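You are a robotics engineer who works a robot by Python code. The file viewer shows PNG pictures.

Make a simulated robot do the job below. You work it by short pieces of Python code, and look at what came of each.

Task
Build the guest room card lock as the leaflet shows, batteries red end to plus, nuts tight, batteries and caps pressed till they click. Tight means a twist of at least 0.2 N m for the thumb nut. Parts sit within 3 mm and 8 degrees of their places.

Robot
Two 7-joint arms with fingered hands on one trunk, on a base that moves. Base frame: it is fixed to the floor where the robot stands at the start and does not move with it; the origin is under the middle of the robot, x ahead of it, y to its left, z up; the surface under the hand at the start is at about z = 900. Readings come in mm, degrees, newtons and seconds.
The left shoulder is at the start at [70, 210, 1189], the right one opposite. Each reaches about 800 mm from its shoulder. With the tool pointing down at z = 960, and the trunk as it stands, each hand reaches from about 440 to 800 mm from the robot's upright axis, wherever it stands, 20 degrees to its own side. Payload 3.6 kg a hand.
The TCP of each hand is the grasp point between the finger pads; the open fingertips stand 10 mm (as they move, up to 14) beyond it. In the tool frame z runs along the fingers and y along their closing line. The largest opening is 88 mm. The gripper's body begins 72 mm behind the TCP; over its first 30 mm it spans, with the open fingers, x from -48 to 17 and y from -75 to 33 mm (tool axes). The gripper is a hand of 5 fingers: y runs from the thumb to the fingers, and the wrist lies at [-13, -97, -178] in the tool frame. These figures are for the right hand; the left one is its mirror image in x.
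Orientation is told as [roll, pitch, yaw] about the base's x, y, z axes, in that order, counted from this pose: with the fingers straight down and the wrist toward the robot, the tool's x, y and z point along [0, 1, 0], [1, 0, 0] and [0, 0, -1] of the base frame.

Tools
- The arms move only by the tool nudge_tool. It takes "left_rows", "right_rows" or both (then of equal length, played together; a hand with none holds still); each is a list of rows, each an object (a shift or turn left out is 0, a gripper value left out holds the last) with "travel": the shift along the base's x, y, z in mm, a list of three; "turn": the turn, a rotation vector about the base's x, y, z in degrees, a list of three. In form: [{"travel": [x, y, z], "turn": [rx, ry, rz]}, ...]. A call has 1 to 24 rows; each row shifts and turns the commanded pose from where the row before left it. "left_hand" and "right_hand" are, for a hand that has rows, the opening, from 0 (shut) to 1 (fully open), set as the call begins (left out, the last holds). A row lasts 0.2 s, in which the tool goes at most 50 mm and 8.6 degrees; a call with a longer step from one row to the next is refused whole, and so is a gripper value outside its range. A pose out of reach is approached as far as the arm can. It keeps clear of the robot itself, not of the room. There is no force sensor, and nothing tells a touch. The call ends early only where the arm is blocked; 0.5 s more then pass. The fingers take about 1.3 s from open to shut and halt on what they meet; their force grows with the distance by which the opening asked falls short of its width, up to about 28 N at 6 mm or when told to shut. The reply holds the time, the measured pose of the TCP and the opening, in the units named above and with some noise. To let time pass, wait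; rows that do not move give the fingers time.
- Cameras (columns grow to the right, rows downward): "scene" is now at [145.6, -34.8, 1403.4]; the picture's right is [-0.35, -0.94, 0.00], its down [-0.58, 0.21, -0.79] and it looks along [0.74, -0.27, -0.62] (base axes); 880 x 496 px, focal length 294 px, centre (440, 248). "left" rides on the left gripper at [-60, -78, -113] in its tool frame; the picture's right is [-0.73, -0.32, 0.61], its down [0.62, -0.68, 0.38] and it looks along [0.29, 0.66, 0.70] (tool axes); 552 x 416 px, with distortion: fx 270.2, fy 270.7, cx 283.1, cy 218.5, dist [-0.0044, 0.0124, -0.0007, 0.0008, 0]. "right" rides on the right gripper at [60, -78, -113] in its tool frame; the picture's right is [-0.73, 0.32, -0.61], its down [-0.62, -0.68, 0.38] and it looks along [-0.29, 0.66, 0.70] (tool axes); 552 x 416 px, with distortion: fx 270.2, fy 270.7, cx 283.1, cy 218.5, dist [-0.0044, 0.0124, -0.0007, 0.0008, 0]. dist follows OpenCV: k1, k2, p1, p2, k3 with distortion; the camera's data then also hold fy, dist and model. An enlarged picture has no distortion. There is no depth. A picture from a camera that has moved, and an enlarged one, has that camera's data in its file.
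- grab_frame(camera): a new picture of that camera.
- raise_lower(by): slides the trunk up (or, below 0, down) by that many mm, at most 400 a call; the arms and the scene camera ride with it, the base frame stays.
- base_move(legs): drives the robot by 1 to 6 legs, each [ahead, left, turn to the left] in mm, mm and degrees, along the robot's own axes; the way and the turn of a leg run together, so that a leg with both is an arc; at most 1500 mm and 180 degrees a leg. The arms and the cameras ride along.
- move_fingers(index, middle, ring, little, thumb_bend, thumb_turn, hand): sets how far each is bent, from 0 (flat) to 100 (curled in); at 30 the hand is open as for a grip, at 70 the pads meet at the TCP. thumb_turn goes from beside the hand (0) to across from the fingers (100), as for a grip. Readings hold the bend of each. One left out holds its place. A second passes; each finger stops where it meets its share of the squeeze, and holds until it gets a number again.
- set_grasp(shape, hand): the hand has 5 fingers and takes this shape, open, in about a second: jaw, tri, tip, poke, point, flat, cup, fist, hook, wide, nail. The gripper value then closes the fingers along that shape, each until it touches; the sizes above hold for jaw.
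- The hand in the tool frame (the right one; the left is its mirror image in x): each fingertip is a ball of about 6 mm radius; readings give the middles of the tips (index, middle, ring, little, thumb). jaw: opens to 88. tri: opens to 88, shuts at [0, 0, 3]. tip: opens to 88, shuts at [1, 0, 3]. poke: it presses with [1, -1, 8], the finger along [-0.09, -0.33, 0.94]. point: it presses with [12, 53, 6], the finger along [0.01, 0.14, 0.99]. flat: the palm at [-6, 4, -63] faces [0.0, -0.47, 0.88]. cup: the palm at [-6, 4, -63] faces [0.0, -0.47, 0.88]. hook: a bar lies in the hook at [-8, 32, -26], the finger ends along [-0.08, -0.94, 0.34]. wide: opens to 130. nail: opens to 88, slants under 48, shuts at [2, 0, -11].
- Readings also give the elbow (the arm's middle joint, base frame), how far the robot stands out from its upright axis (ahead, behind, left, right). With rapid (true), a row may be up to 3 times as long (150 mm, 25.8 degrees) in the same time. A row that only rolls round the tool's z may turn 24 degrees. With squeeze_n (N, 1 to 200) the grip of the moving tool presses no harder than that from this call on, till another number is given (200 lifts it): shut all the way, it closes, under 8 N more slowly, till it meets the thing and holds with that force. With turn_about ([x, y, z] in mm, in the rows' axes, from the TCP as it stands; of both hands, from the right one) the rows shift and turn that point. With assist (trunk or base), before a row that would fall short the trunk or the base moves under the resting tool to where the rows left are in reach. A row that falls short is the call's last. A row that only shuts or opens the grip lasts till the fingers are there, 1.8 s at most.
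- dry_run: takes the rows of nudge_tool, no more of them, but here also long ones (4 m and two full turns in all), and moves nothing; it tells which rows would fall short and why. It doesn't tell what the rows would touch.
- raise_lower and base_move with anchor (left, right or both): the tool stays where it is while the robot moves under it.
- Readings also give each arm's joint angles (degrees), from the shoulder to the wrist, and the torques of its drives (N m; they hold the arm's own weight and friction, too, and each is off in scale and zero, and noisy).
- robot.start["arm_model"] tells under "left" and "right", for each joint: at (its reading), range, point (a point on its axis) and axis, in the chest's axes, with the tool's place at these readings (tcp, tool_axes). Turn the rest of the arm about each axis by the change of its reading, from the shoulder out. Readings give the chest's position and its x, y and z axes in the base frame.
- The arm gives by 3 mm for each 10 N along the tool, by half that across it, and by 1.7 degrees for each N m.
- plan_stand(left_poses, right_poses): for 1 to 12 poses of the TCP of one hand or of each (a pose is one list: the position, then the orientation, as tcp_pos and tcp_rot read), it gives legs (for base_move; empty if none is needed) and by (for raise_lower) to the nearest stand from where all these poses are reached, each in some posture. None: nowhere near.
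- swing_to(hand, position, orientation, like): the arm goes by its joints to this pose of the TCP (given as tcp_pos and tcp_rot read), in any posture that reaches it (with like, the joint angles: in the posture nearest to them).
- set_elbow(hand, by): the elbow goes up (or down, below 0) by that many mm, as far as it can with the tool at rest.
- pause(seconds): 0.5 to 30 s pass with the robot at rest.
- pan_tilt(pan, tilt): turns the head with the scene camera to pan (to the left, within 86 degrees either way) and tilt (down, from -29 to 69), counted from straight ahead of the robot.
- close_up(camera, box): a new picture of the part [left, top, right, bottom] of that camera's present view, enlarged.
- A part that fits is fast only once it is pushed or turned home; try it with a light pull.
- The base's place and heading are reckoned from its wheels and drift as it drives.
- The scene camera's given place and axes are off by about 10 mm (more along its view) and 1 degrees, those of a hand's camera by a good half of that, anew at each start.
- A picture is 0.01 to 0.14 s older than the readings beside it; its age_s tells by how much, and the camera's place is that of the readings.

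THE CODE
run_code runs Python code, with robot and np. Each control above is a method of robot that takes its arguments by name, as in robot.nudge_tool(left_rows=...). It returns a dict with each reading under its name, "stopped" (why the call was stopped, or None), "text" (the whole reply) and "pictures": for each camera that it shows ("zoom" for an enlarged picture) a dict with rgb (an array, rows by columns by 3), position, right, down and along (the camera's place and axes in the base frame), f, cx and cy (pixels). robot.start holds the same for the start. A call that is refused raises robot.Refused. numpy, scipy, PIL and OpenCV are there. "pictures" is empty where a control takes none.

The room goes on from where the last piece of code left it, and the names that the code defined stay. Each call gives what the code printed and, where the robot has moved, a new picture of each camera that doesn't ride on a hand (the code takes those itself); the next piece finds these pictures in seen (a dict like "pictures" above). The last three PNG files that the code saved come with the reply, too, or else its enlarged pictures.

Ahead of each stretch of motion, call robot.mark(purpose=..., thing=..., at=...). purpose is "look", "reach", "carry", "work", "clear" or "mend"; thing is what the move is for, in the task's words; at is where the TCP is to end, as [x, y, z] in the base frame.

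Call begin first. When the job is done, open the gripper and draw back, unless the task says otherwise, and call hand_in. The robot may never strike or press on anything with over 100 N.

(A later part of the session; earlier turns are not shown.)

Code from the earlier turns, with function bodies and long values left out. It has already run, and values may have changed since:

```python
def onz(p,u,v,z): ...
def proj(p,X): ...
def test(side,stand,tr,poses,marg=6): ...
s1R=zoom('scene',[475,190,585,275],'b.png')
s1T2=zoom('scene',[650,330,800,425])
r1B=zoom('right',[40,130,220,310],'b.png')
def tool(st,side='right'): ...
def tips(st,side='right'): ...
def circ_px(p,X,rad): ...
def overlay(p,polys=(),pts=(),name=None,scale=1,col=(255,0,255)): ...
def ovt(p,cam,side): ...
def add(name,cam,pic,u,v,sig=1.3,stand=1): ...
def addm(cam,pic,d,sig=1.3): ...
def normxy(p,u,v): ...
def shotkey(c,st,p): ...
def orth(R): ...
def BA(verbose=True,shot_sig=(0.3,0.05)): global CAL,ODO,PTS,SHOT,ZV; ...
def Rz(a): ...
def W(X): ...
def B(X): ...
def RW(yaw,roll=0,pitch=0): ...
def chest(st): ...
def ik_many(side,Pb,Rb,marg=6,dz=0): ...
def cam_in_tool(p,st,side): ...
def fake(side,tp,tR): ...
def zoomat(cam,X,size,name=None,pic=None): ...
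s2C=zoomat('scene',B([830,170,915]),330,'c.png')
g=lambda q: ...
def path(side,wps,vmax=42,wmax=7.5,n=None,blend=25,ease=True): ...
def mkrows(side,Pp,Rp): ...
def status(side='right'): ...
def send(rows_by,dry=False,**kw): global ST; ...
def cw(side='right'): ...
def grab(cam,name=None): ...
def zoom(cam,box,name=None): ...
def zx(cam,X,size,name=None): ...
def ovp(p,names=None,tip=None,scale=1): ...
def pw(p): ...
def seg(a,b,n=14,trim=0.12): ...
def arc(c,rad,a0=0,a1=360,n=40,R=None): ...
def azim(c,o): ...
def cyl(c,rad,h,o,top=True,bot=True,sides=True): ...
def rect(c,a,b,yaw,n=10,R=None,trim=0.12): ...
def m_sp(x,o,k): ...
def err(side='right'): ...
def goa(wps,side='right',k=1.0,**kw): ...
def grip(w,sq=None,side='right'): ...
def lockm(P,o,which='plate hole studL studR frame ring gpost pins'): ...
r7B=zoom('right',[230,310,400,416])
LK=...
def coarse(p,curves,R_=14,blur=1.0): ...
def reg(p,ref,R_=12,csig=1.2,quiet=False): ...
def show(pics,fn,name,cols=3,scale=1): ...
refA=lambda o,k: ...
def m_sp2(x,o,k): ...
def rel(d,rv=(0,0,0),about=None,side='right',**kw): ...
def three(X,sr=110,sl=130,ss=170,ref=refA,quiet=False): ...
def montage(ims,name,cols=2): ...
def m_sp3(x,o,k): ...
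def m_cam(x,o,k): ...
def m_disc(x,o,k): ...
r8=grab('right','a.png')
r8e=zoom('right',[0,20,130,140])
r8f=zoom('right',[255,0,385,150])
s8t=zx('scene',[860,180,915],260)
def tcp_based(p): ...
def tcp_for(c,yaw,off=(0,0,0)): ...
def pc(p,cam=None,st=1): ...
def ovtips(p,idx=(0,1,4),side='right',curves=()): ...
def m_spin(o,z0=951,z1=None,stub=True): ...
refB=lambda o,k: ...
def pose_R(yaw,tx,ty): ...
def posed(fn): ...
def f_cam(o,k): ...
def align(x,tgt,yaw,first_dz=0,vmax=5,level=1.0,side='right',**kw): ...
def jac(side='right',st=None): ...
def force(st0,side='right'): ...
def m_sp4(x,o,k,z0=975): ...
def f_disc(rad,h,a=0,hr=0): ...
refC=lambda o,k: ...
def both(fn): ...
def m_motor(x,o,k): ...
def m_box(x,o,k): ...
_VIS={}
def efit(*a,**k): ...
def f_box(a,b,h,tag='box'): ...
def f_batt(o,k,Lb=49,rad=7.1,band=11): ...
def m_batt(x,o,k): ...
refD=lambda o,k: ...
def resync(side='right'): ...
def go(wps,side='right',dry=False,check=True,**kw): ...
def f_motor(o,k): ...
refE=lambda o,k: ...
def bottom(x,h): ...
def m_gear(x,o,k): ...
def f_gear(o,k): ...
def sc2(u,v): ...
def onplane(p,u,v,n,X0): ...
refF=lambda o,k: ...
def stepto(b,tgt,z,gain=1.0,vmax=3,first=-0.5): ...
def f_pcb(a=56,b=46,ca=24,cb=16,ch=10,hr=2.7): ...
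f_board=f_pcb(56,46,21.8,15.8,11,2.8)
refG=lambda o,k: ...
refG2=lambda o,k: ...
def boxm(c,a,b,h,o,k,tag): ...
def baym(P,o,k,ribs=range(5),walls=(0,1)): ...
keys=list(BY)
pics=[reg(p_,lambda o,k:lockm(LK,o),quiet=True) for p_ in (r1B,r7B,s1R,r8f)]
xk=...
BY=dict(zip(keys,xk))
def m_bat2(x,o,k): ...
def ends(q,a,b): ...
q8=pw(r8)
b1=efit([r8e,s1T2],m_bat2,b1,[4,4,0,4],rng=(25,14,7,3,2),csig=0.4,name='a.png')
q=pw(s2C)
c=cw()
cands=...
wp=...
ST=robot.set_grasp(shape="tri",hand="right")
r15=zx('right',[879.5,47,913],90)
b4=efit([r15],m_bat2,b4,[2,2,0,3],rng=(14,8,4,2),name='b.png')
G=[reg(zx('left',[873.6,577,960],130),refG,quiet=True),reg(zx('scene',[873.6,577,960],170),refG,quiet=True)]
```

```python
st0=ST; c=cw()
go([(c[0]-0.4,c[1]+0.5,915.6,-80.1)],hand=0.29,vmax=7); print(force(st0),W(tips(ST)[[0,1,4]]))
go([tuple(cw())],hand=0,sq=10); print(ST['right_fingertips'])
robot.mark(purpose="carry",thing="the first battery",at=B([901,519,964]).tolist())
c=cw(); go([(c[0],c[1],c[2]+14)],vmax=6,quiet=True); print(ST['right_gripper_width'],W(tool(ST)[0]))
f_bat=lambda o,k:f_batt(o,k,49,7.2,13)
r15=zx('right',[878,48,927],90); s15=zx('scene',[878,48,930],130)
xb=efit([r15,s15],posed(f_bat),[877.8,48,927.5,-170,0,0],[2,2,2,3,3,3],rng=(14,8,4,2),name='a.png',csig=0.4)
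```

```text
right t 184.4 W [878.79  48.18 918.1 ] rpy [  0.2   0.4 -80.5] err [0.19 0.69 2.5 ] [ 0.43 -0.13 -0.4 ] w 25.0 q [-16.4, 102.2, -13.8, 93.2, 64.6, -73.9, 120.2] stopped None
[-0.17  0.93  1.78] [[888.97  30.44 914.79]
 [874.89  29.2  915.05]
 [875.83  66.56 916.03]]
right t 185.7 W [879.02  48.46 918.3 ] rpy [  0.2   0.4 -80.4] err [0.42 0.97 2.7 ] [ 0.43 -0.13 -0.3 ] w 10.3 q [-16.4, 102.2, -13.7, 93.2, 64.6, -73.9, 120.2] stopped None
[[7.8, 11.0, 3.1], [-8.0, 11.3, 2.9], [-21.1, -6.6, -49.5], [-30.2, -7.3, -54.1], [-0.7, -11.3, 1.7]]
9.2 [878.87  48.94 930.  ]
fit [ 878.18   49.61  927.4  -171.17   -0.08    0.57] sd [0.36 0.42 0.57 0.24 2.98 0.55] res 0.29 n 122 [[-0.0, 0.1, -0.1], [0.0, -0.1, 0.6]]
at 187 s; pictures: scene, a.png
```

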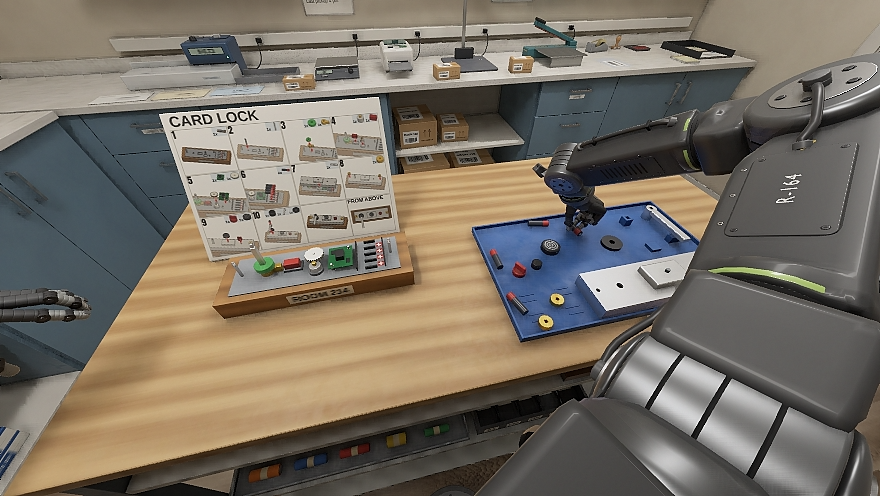

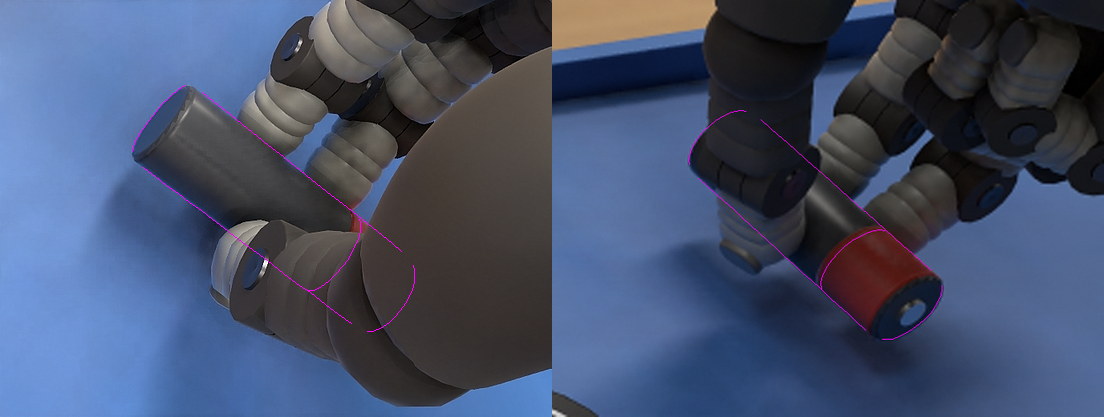

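```python
c=cw()
cands=[[(c[0],c[1],950,-80),(895,80,980,-50),(905,200,1005,-12),(901,490,1012,0.7),(900.8,519,995,0.7),(900.8,519,972.5,0.7)],
       [(c[0],c[1],950,-80),(895,60,980,-25),(900,200,1005,-5),(901,490,1012,0.7),(900.8,519,995,0.7),(900.8,519,972.5,0.7)],
       [(c[0],c[1],950,-80),(885,50,980,-10),(890,150,1005,0),(901,490,1012,0.7),(900.8,519,995,0.7),(900.8,519,972.5,0.7)]]
for wp in cands:
    if go(wp,dry=True,vmax=42): break
go(wp,vmax=42)
def refH(ribs=(0,1,2),extra=lambda o,k:[]):
    def f(o,k):
        _VIS.clear()
        return lockm(LK,o,'plate studR')+baym(BY,o,k,ribs=ribs)+posed(f_board)([873.3,576.9,958.3,0,0,0],o,k)+extra(o,k)
    return f
G=three([890,522,962],130,140,160,ref=refH())
tpw=W(tool(ST)[0])
xb=efit(G,posed(f_bat),[tpw[0]-.7,tpw[1]-.5,tpw[2]-2.6,-90,0,0],[2,2,2,3,3,3],rng=(12,6,3,2,1.5))
show(G,lambda o,k:posed(f_bat)(xb,o,k)+refH()(o,k),'a.png')
```

```text
20 rows: every row is in reach
right t 191.6 W [900.64 521.55 974.6 ] rpy [0.  0.2 0.4] err [-0.15  2.55  2.1 ] [-0.   0.2 -0.3] w 9.3 q [-58.9, 144.8, 41.2, 106.0, 65.2, -56.8, 102.9] stopped None
right reg shift [-0.29 -1.2   1.08] vs cam reading [-0.29 -1.2   1.08]
left reg shift [-0.19  0.95 -0.41] vs cam reading [-0.19  0.95 -0.41]
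scene reg shift [-0.14 -0.83 -0.38] vs cam reading [-0.14 -0.83 -0.38]
fit [900.28 519.77 971.36 -90.32   0.25   0.  ] sd [0.06 0.05 0.06 0.2  0.2  3.  ] res 0.26 n 188
at 192 s; pictures: scene, a.png
```

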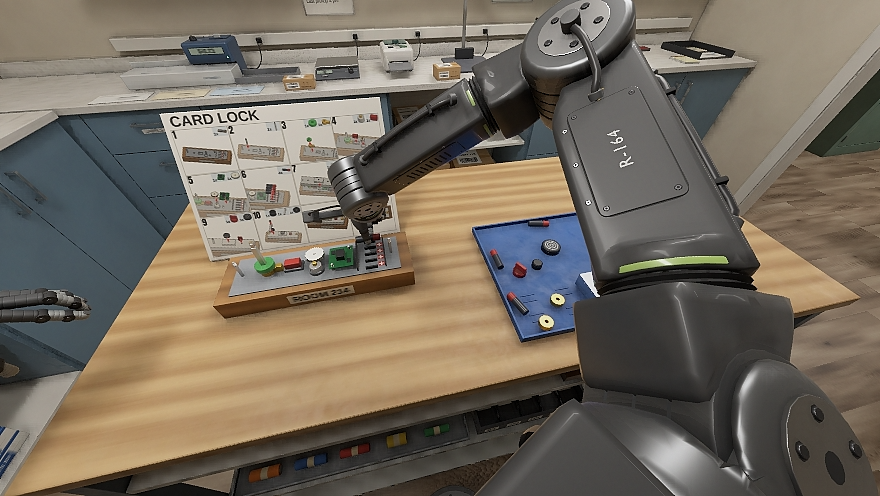

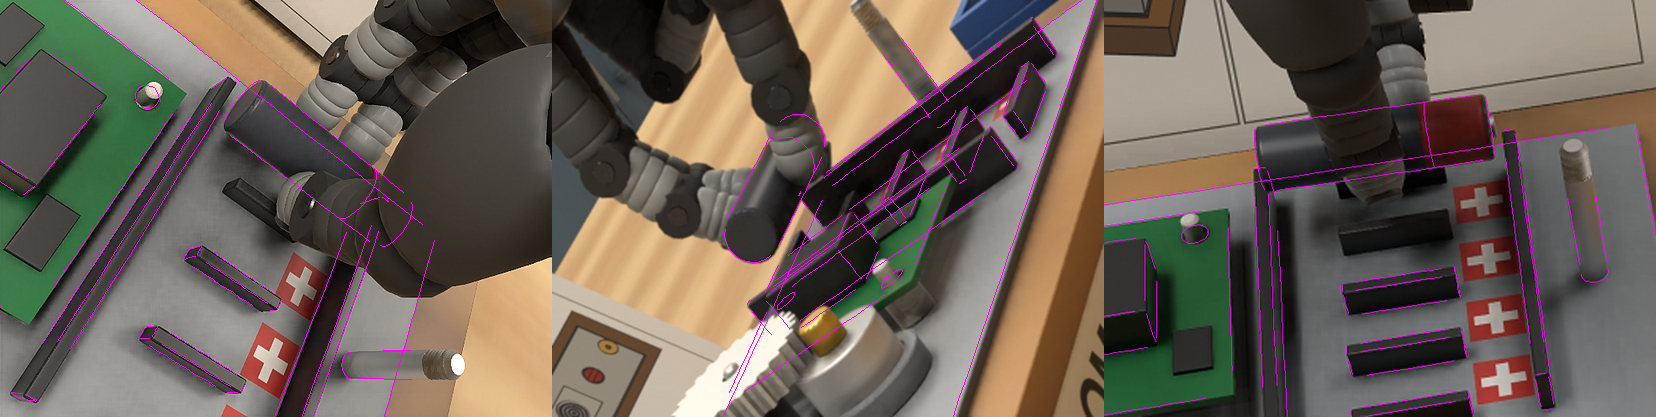

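```python
st0=ST
stepto(xb[:3],(901.05,519.55),962.6,vmax=3,first=-2); print(force(st0))
G=three([890,522,960],120,130,150,ref=refH(),quiet=True)
xb=efit(G,posed(f_bat),[901,519.5,962.6,-90.3,0,0],[2,2,2,3,3,3],rng=(8,4,2,1.5),name='a.png',cols=3)
```

```text
right t 193.5 W [902.18 520.97 966.4 ] rpy [0.1 0.1 0.4] err [0.61 2.19 2.66] [ 0.1  0.1 -0.3] w 9.3 q [-60.1, 145.1, 40.9, 105.5, 64.1, -56.3, 103.8] stopped None
[ 1.05  0.98 -2.49]
fit [901.18 519.28 962.5  -89.93   0.4   -0.  ] sd [0.06 0.04 0.06 0.22 0.22 3.  ] res 0.26 n 175
at 194 s; pictures: scene, a.png
```

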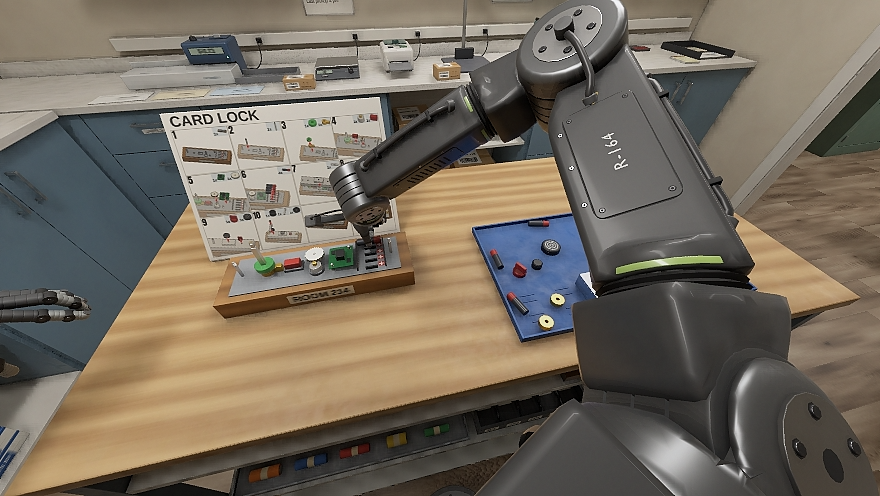

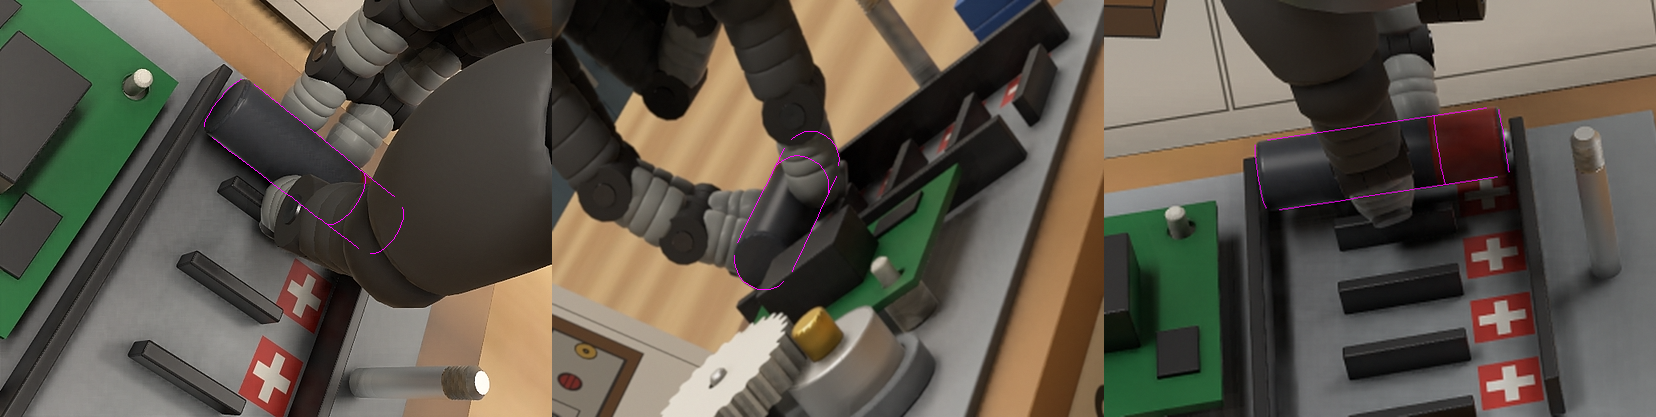

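```python
st0=ST; c=cw()
go([(c[0],c[1]+0.1,c[2]-1.3)]); print(force(st0))
c=cw(); go([(c[0],c[1],c[2])],hand=0.23); print(ST['right_fingertips'])
G=three([890,522,958],120,130,150,ref=refH(),quiet=True)
xb=efit(G,posed(f_bat),[901,519.4,957,-90,0,0],[2,2,3,3,3,3],rng=(16,8,4,2,1.5),name='a.png',cols=3)
```

```text
right t 194.2 W [901.98 520.6  965.9 ] rpy [0.1 0.2 0.4] err [0.42 1.71 3.46] [ 0.1  0.2 -0.3] w 9.3 q [-60.2, 145.1, 40.8, 105.4, 63.9, -56.2, 103.9] stopped None
[-1.14 -1.22  4.65]
right t 195.9 W [903.05 520.19 964.7 ] rpy [0.1 0.2 0.4] err [1.48 1.31 2.26] [ 0.1  0.2 -0.3] w 20.5 q [-60.2, 145.1, 40.8, 105.4, 63.9, -56.2, 104.0] stopped None
[[7.4, 15.9, 3.1], [-8.3, 16.0, 2.9], [-20.3, -5.4, -47.7], [-29.9, -7.4, -52.9], [-0.3, -16.7, 2.6]]
fit [903.68 519.84 955.02 -97.09  -5.47   0.03] sd [0.07 0.04 0.07 0.4  0.46 3.  ] res 0.44 n 150
at 196 s; pictures: scene, a.png
```

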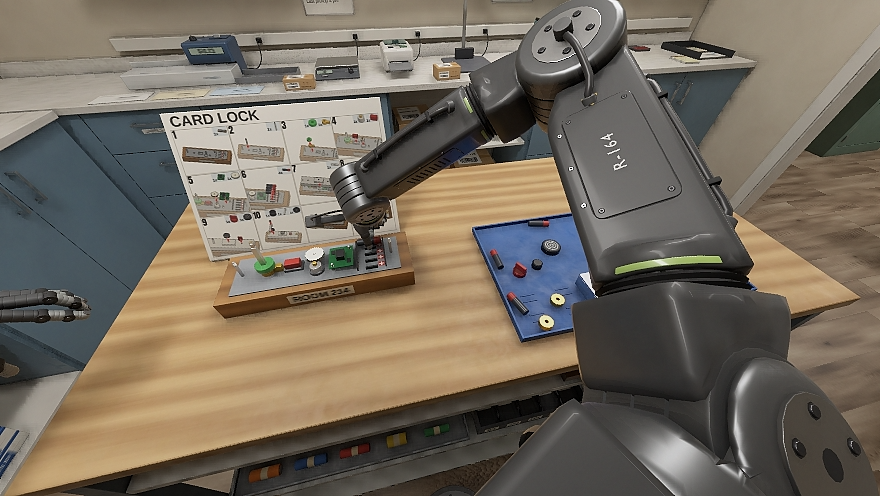

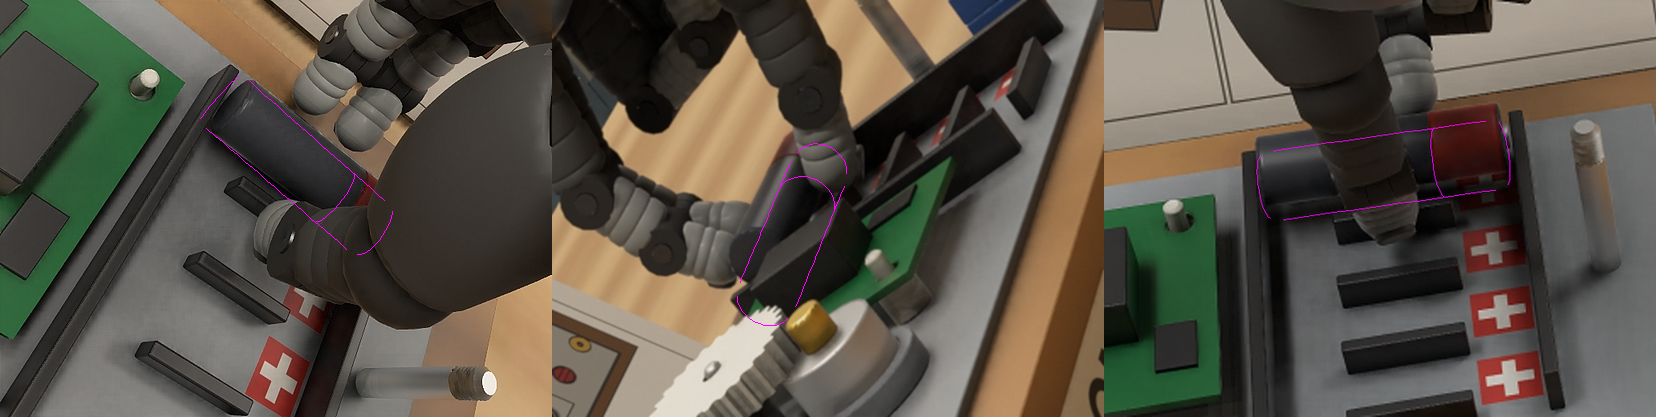

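```python
xb=efit(G,posed(f_bat),[901,519.4,961.7,-90,0,0],[2,2,3,3,3,3],rng=(8,4,2,1.5),name='a.png',cols=3)
```

```text
fit [901.41 519.22 961.72 -89.68   0.88  -0.  ] sd [0.06 0.04 0.05 0.19 0.18 3.  ] res 0.28 n 177
at 196 s; pictures: a.png
```

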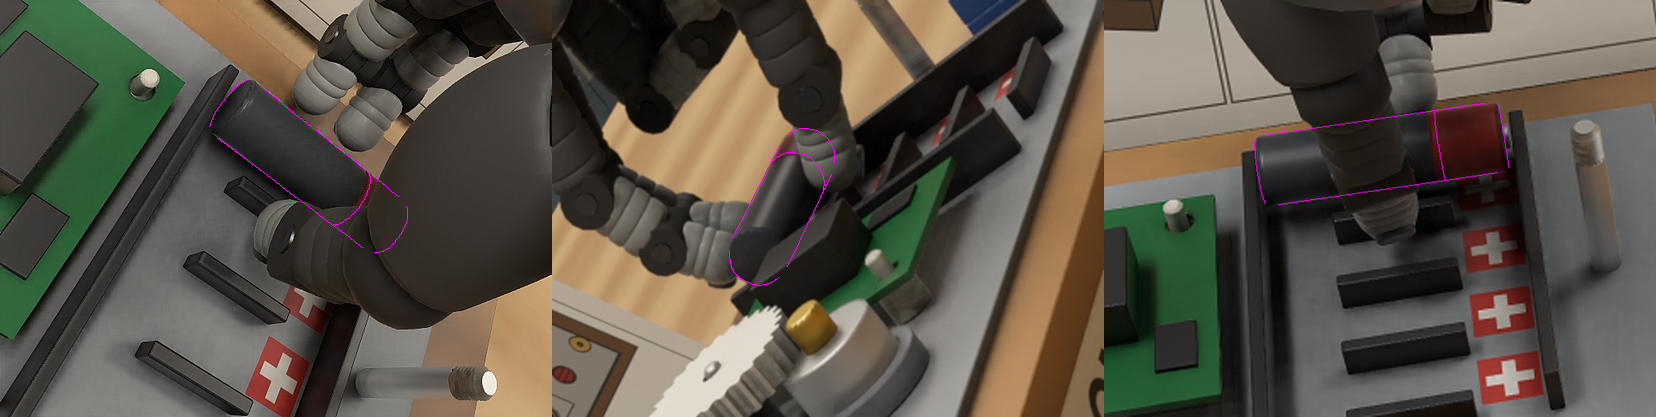

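```python
robot.mark(purpose="work",thing="the first battery",at=B([901,519,969]).tolist())
c=cw(); go([(c[0]-0.3,c[1],c[2]+15)],vmax=8,quiet=True)
c=cw(); go([tuple(c)],hand=0,sq=200); print(ST['right_fingertips']); st0=ST
go([(c[0],c[1],c[2]-10.5)],vmax=3); print(force(st0),ST['right_fingertips'])
G=three([890,522,960],120,130,150,ref=refH(),quiet=True)
xb=efit(G,posed(f_bat),[901,519.4,958.5,-90,0,0],[2,2,3,3,3,3],rng=(16,8,4,2,1.5),name='a.png',cols=3)
```

```text
right t 198.3 W [902.7 520.3 978.9] rpy [0.  0.1 0.3] err [1.44 1.41 1.46] [-0.   0.1 -0.4] w 0.0 q [-58.2, 144.6, 41.1, 106.0, 66.0, -56.9, 102.2] stopped None
[[7.0, 3.5, 2.4], [-9.1, -0.3, 1.6], [-21.2, -5.8, -48.0], [-30.3, -7.1, -52.6], [0.5, 0.1, 1.2]]
right t 200.0 W [902.11 520.85 971.8 ] rpy [0.1 0.  0.4] err [0.85 1.96 4.86] [ 0.1  0.  -0.3] w 0.0 q [-59.5, 145.0, 40.9, 105.6, 64.5, -56.3, 103.5] stopped None
[3.91 3.16 8.59] [[5.7, -0.7, 0.6], [-8.2, -7.7, -2.2], [-21.2, -4.2, -54.1], [-30.9, -5.0, -58.2], [-0.7, 11.0, -3.3]]
fit [900.89 519.02 957.83 -89.13  -6.12   0.07] sd [0.07 0.04 0.08 0.41 0.28 2.99] res 0.29 n 195
at 202 s; pictures: scene, a.png
```

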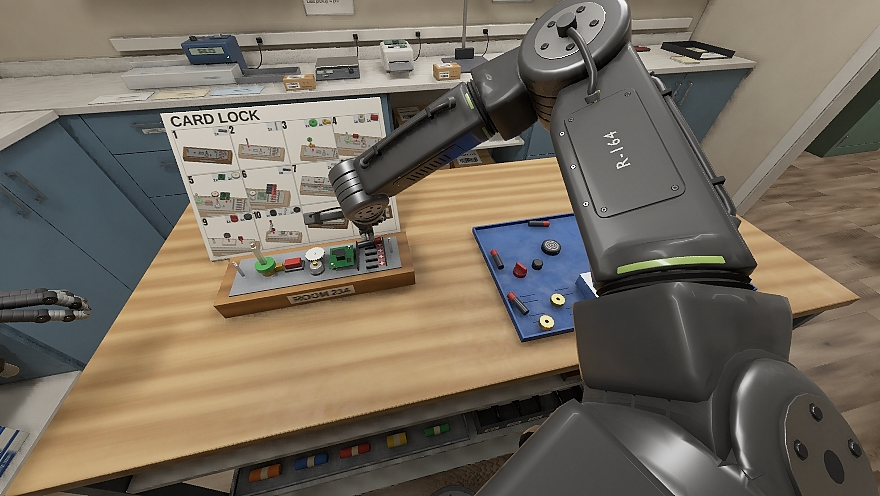

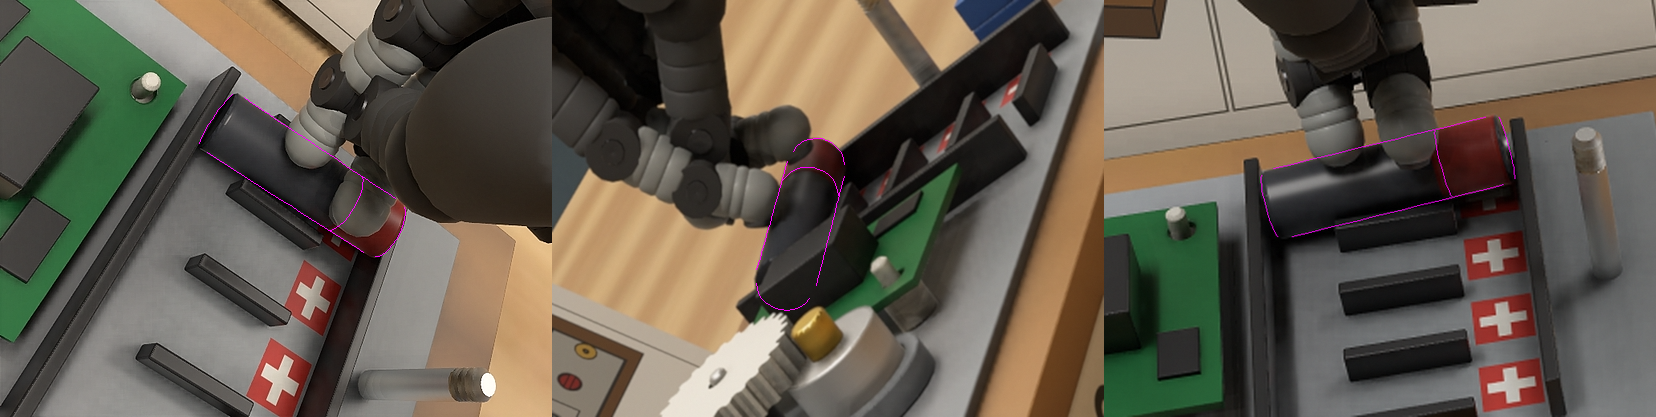

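```python
c=cw(); go([(c[0],c[1],987)],vmax=8,quiet=True)
ST=robot.set_grasp(shape="poke",hand="right"); status(); print(ST['right_fingertips'],ST['right_bend'])
G=three([890,522,965],130,140,160,ref=refH(),quiet=True)
xb=efit(G,posed(f_bat),xb,[2,2,3,3,3,3],rng=(16,8,4,2,1.5))
montage([overlay(q_,[proj(q_,c_) for c_ in posed(f_bat)(xb,q_['position'],0)]+[circ_px(q_,W(tips(ST))[0],6)]) for q_ in G],'a.png',3)
```

```text
right t 205.2 W [901.78 520.22 988.5 ] rpy [0.1 0.2 0.2] err [0.52 1.34 1.5 ] [ 0.1  0.2 -0.5] w 0.0 q [-57.0, 144.6, 41.3, 106.1, 67.4, -57.2, 101.1] stopped None
[[0.1, 11.1, 5.0], [-8.1, -1.5, -35.1], [-21.2, -6.2, -42.8], [-31.9, -6.8, -48.1], [29.5, 33.1, -26.4]] [60.0, 90.0, 93.0, 93.0, 0.0, 6.0]
fit [901.08 520.07 957.47 -91.79  -8.52  -0.05] sd [0.07 0.04 0.06 0.51 0.24 3.01] res 0.44 n 213
at 205 s; pictures: scene, a.png
```

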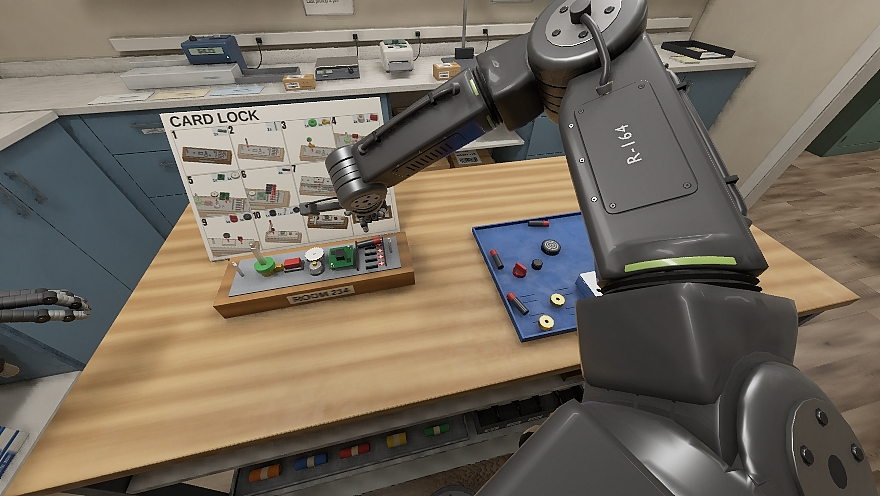

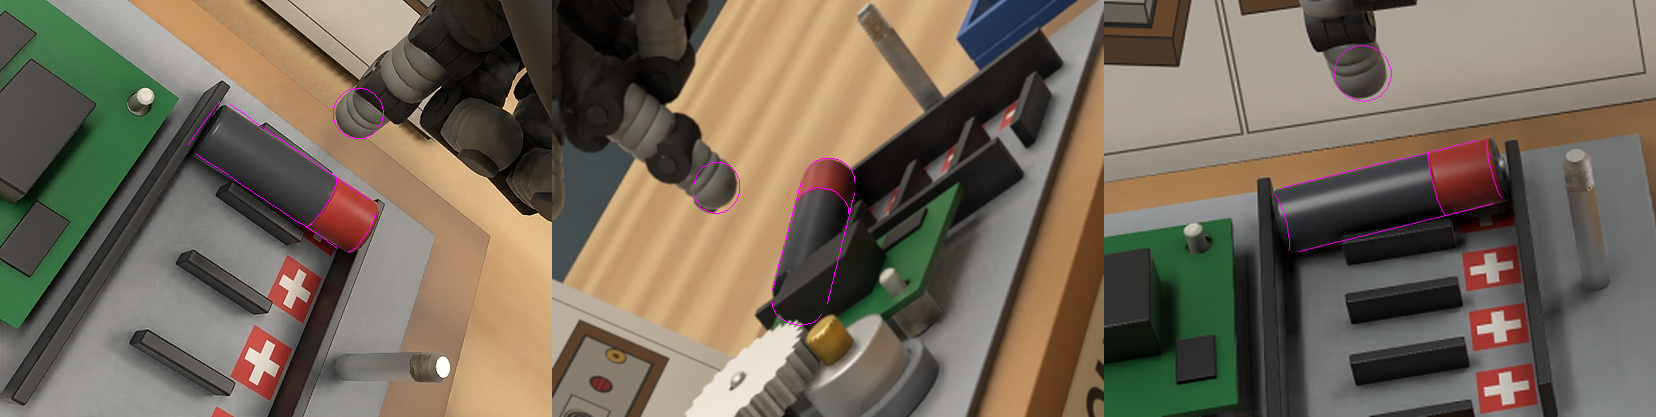

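```python
c=cw(); go([(c[0]-10.5,c[1]-11,c[2]-5)],vmax=8); print(ST['right_fingertips'],ST['right_bend'],W(tips(ST))[0])
G=three([890,515,965],130,140,160,ref=refH(),quiet=True)
montage([overlay(q_,[proj(q_,c_) for c_ in posed(f_bat)(xb,q_['position'],0)]+[circ_px(q_,W(tips(ST))[0],6)]) for q_ in G],'a.png',3)
```

```text
right t 206.5 W [892.26 509.34 984.4 ] rpy [0.1 0.2 0.2] err [1.49 1.46 2.4 ] [ 0.1  0.2 -0.5] w 0.0 q [-56.1, 142.6, 40.2, 109.8, 65.0, -57.7, 103.3] stopped None
[[3.3, -10.7, -2.0], [-8.2, -4.1, -39.0], [-21.0, -6.0, -45.6], [-31.3, -7.1, -51.9], [13.1, 4.7, -32.4]] [75.0, 93.0, 95.0, 96.0, 100.0, 87.0] [881.56 512.6  986.44]
at 207 s; pictures: scene, a.png
```

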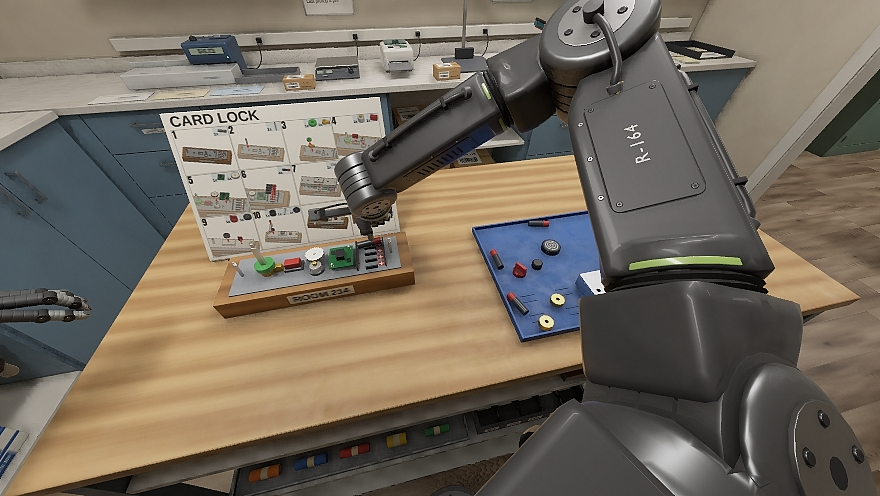

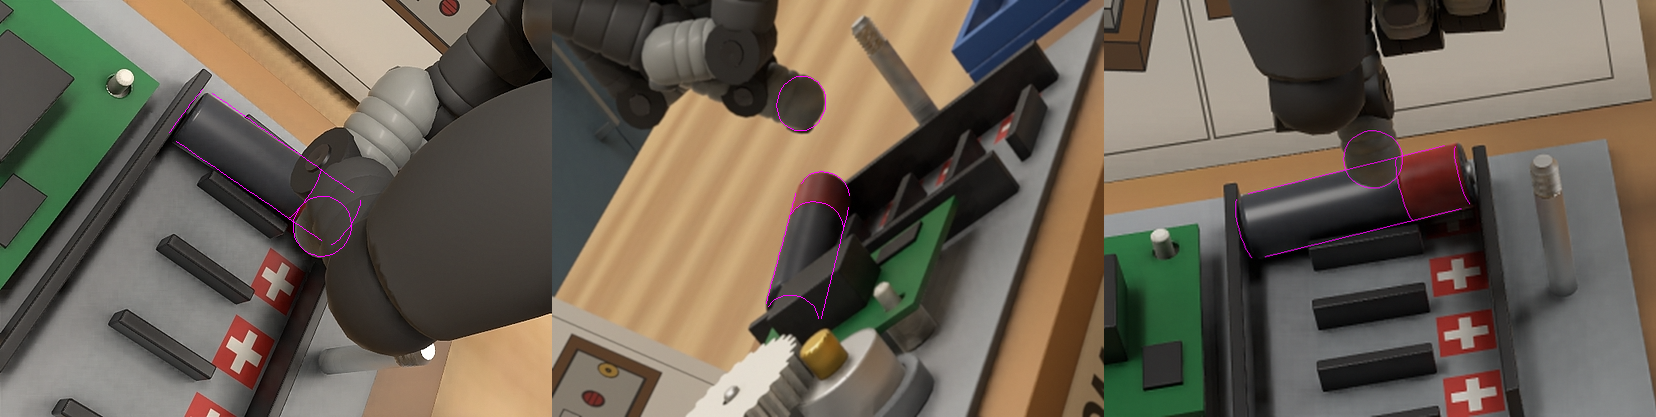

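```python
ST=robot.pause(seconds=0.8); status(); print(ST['right_fingertips'],ST['right_bend'],W(tips(ST))[0],ST['right_shape'])
```

```text
right t 207.3 W [891.88 509.22 984.4 ] rpy [0.1 0.2 0.2] err [1.11 1.34 2.4 ] [ 0.1  0.2 -0.5] w 0.0 q [-56.1, 142.6, 40.2, 109.8, 65.0, -57.8, 103.3] stopped None
[[3.3, -10.7, -2.0], [-8.2, -4.1, -39.0], [-21.0, -6.0, -45.6], [-31.3, -7.1, -51.9], [13.1, 4.7, -32.4]] [75.0, 93.0, 95.0, 96.0, 100.0, 87.0] [881.18 512.48 986.44] poke
at 207 s; pictures: scene
```

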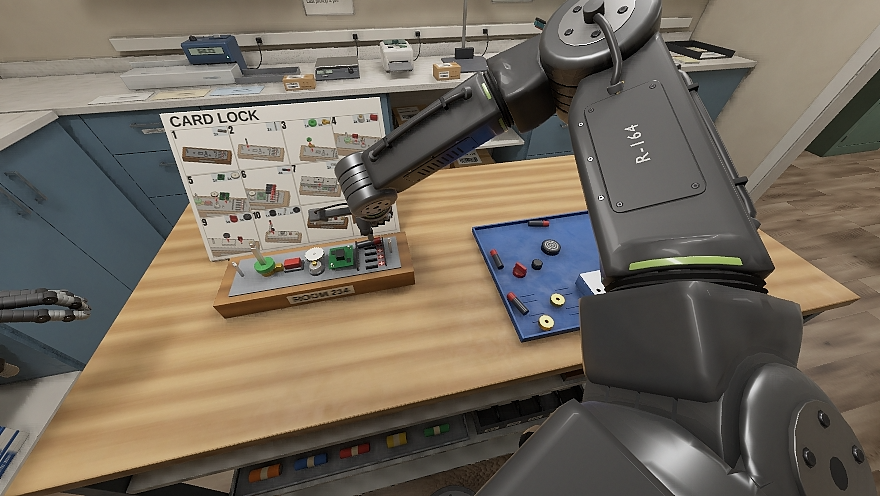

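```python
c=cw(); go([(c[0]+8.5,c[1]-2,c[2]-1)],vmax=4,hand=1.0,hold=3); print(ST['right_fingertips'],ST['right_bend'],W(tips(ST))[0])
G=three([895,515,972],130,140,160,ref=refH(),quiet=True)
montage([overlay(q_,[proj(q_,c_) for c_ in posed(f_bat)(xb,q_['position'],0)]+[circ_px(q_,W(tips(ST))[0],6)]) for q_ in G],'a.png',3)
```

```text
right t 208.9 W [899.31 506.49 983.3 ] rpy [0.1 0.2 0.2] err [0.05 0.61 2.3 ] [ 0.1  0.2 -0.5] w 0.0 q [-56.6, 142.5, 40.0, 108.1, 65.4, -56.8, 101.9] stopped None
[[3.3, -10.7, -2.0], [-8.2, -4.1, -39.0], [-21.0, -6.0, -45.6], [-31.3, -7.1, -51.9], [13.1, 4.7, -32.4]] [75.0, 93.0, 95.0, 96.0, 100.0, 87.0] [888.61 509.75 985.34]
at 209 s; pictures: scene, a.png
```

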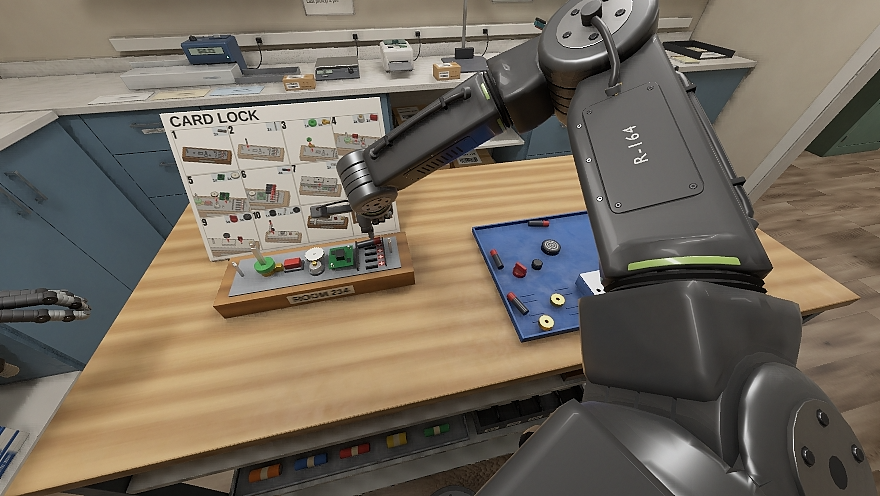

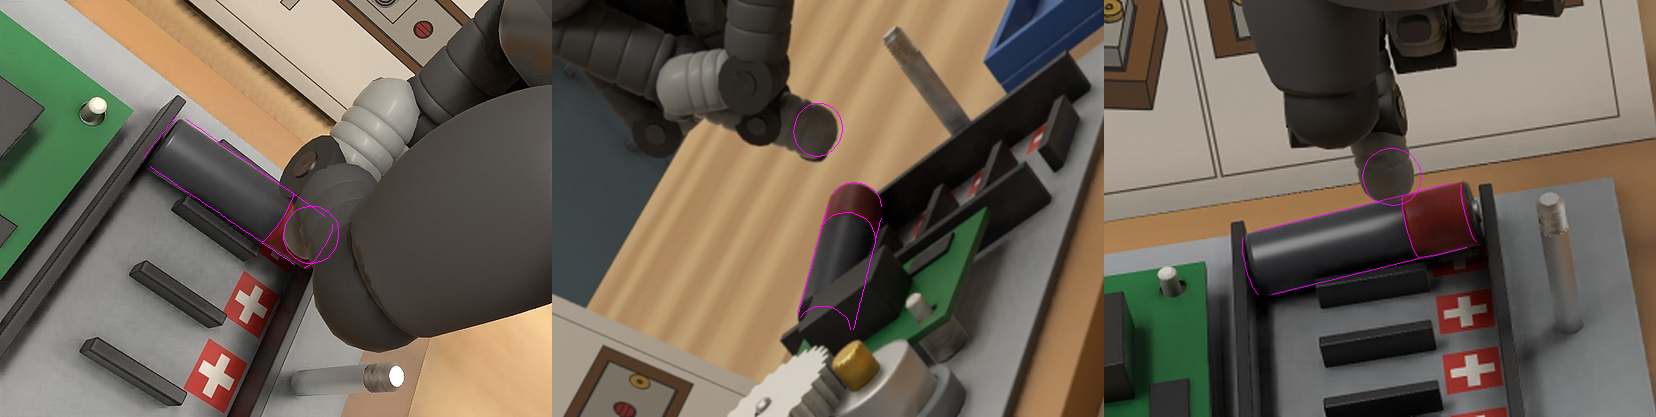

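```python
ST=robot.move_fingers(index=66,hand="right"); status(); print(ST['right_fingertips'],ST['right_bend'],W(tips(ST))[0],ST['right_shape'])
G=three([895,515,972],130,140,160,ref=refH(),quiet=True)
montage([overlay(q_,[proj(q_,c_) for c_ in posed(f_bat)(xb,q_['position'],0)]+[circ_px(q_,W(tips(ST))[0],6)]) for q_ in G],'a.png',3)
```

```text
right t 209.9 W [899.22 506.46 983.4 ] rpy [0.1 0.2 0.2] err [-0.05  0.58  2.4 ] [ 0.1  0.2 -0.5] w 17.9 q [-56.6, 142.5, 40.0, 108.1, 65.4, -56.9, 101.9] stopped None
[[3.7, -19.0, -9.1], [-8.2, -4.1, -39.0], [-21.0, -6.0, -45.6], [-31.3, -7.1, -51.9], [13.3, 4.2, -31.1]] [80.0, 93.0, 95.0, 96.0, 100.0, 87.0] [880.24 510.08 992.57] fingers
at 210 s; pictures: scene, a.png
```

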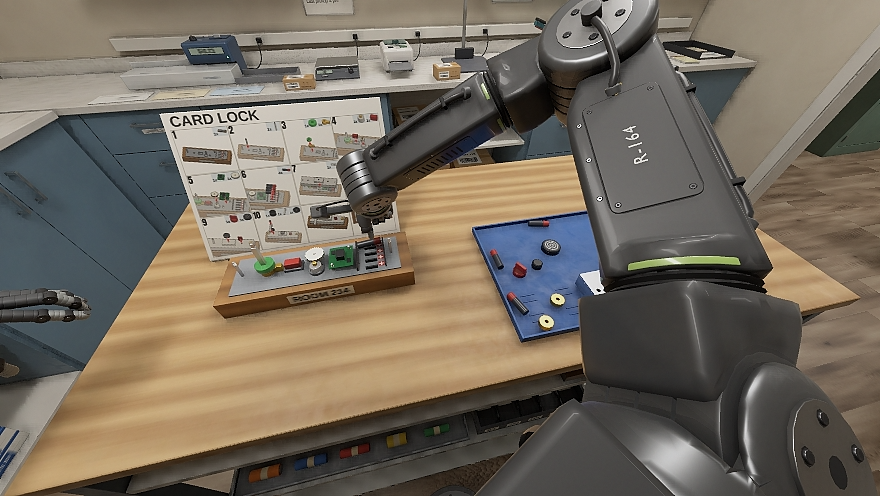

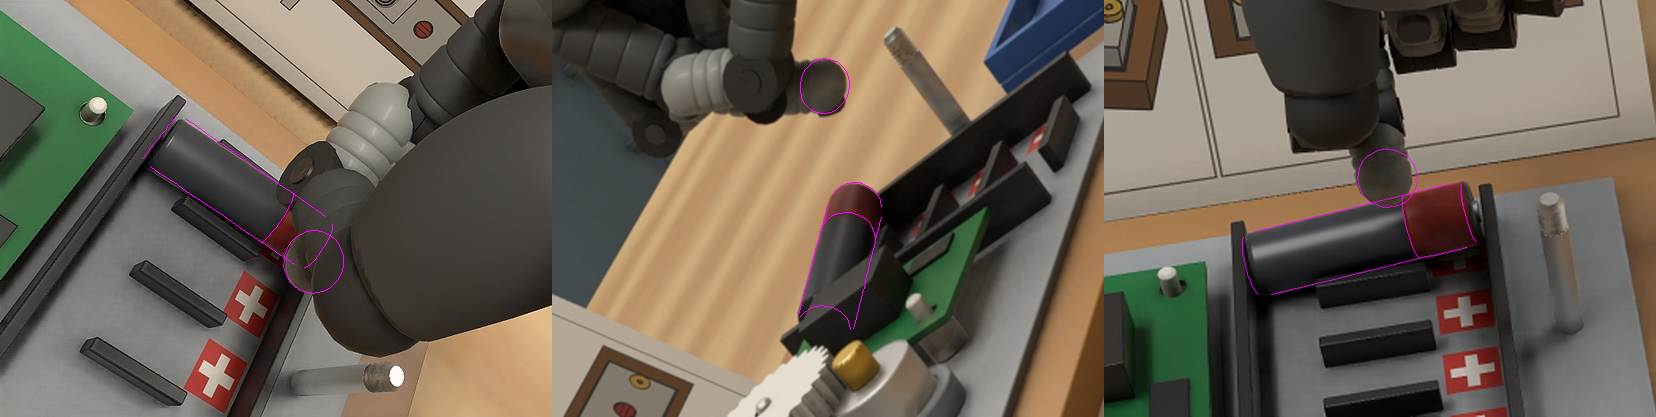

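```python
robot.mark(purpose="mend",thing="the crossed fingers",at=ST['right_tcp_pos'])
ST=robot.set_grasp(shape="tip",hand="right"); print(ST['right_fingertips'],ST['right_bend'])
c=cw(); go([(c[0]+1,c[1],c[2])],hand=1.0,hold=4); print(ST['right_fingertips'],ST['right_bend'])
r16=grab('right'); l16=zx('left',[895,505,1000],200)
montage([ovtips(r16,(0,4)),overlay(l16)],'a.png')
```

```text
[[0.5, 44.6, 2.9], [-8.2, -4.1, -39.0], [-21.0, -6.0, -45.6], [-31.3, -7.1, -51.9], [2.0, -47.3, 2.0]] [33.0, 93.0, 95.0, 96.0, 34.0, 97.0]
right t 212.0 W [900.49 506.75 984.4 ] rpy [0.1 0.2 0.2] err [0.22 0.86 3.4 ] [ 0.1  0.2 -0.5] w 87.6 q [-56.7, 142.6, 40.0, 107.9, 65.4, -56.7, 101.7] stopped None
[[0.1, 49.3, 2.3], [-8.2, -4.1, -39.0], [-21.0, -6.0, -45.6], [-31.3, -7.1, -51.9], [-0.1, -50.1, 1.2]] [30.0, 93.0, 95.0, 96.0, 30.0, 97.0]
at 212 s; pictures: scene, a.png
```

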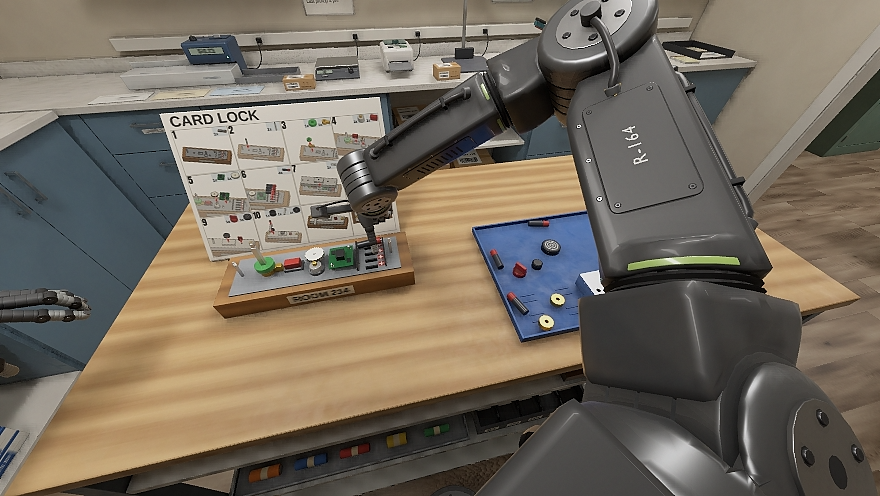

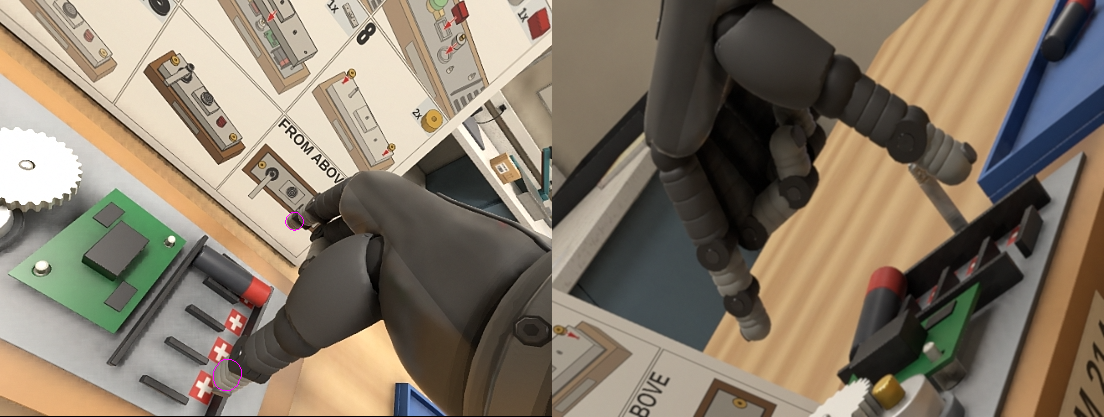

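```python
robot.mark(purpose="work",thing="the first battery",at=B([901,507,968]).tolist())
c=cw(); go([(900.6,506.2,979)],hand=0.04,vmax=2,hold=5); print(ST['right_fingertips'][0],ST['right_fingertips'][4]); st0=ST
go([(900.6,506.2,964)],vmax=3); print(force(st0),ST['right_fingertips'][0],ST['right_fingertips'][4])
G=three([890,522,960],120,130,150,ref=refH(),quiet=True)
xb=efit(G,posed(f_bat),[901,519.4,956.3,-90,-3,0],[2,2,3,3,5,3],rng=(16,8,4,2,1.5),name='a.png',cols=3)
```

```text
right t 214.1 W [900.51 506.33 980.7 ] rpy [0.1 0.2 0.2] err [-0.09  0.13  1.7 ] [ 0.1  0.2 -0.5] w 31.3 q [-56.9, 142.6, 39.9, 107.9, 65.1, -56.7, 102.0] stopped None
[1.4, 19.0, 2.5] [1.0, -23.4, 1.8]
right t 216.2 W [901.01 508.79 967.3 ] rpy [0.1 0.1 0.4] err [0.41 2.59 3.3 ] [ 0.1  0.1 -0.3] w 4.1 q [-58.8, 143.1, 39.6, 107.2, 63.1, -55.8, 103.6] stopped None
[0.6  1.24 3.83] [0.8, 8.0, 3.8] [-0.1, -8.5, 1.4]
fit [900.84 519.48 956.61 -90.61  -4.46  -0.04] sd [0.07 0.05 0.07 0.36 0.28 2.99] res 0.38 n 183
at 216 s; pictures: scene, a.png
```

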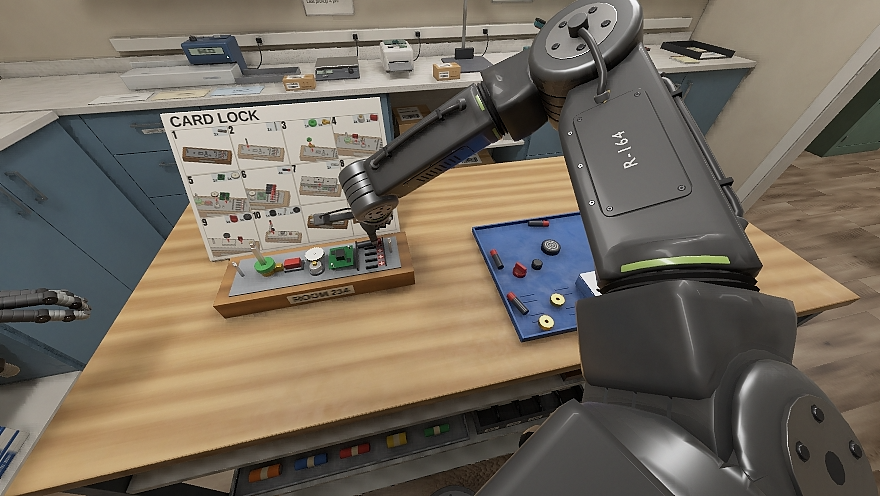

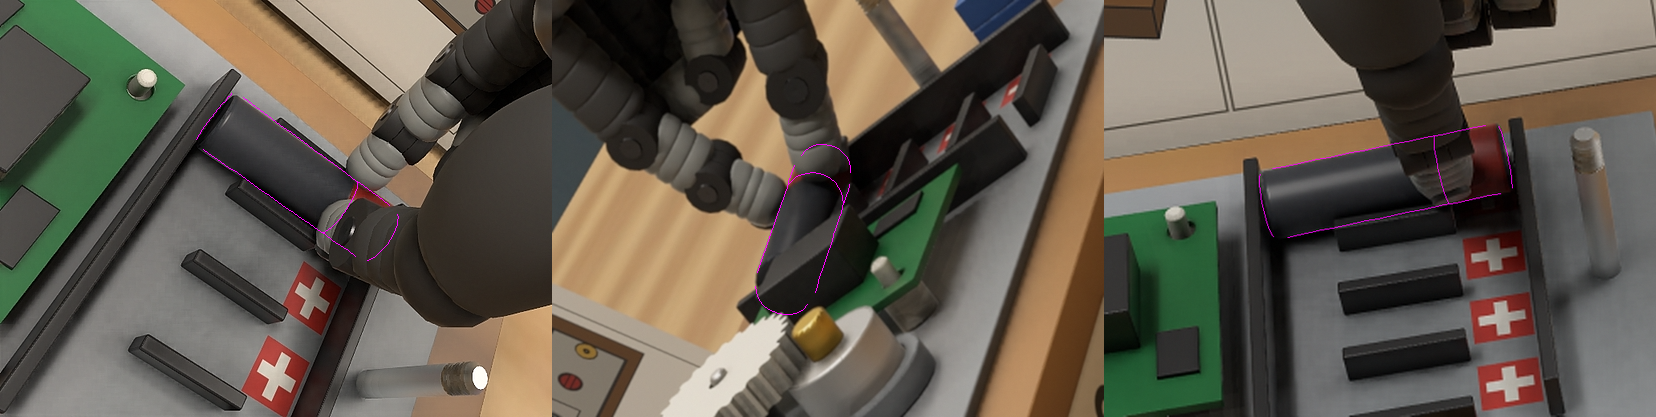

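```python
c=cw(); go([(c[0],c[1]-0.5,c[2]-5)],vmax=2.5); print(force(st0),ST['right_fingertips'][0],ST['right_fingertips'][4])
G=three([890,522,960],120,130,150,ref=refH(),quiet=True)
xb=efit(G,posed(f_bat),[901,519.4,955.5,-90,-1,0],[2,2,3,3,5,3],rng=(12,8,4,2,1.5),name='a.png',cols=3)
```

```text
right t 217.6 W [902.2  506.96 963.6 ] rpy [0.2 0.  0.4] err [1.6  1.26 4.6 ] [ 0.2  0.  -0.3] w 4.2 q [-59.2, 143.1, 39.4, 107.2, 62.4, -55.7, 104.2] stopped None
[ 2.15  0.74 13.85] [0.8, 8.0, 3.8] [-0.2, -6.8, 2.5]
fit [901.13 519.2  955.3  -89.87  -1.44   0.  ] sd [0.07 0.05 0.07 0.29 0.27 3.  ] res 0.43 n 189
at 218 s; pictures: scene, a.png
```

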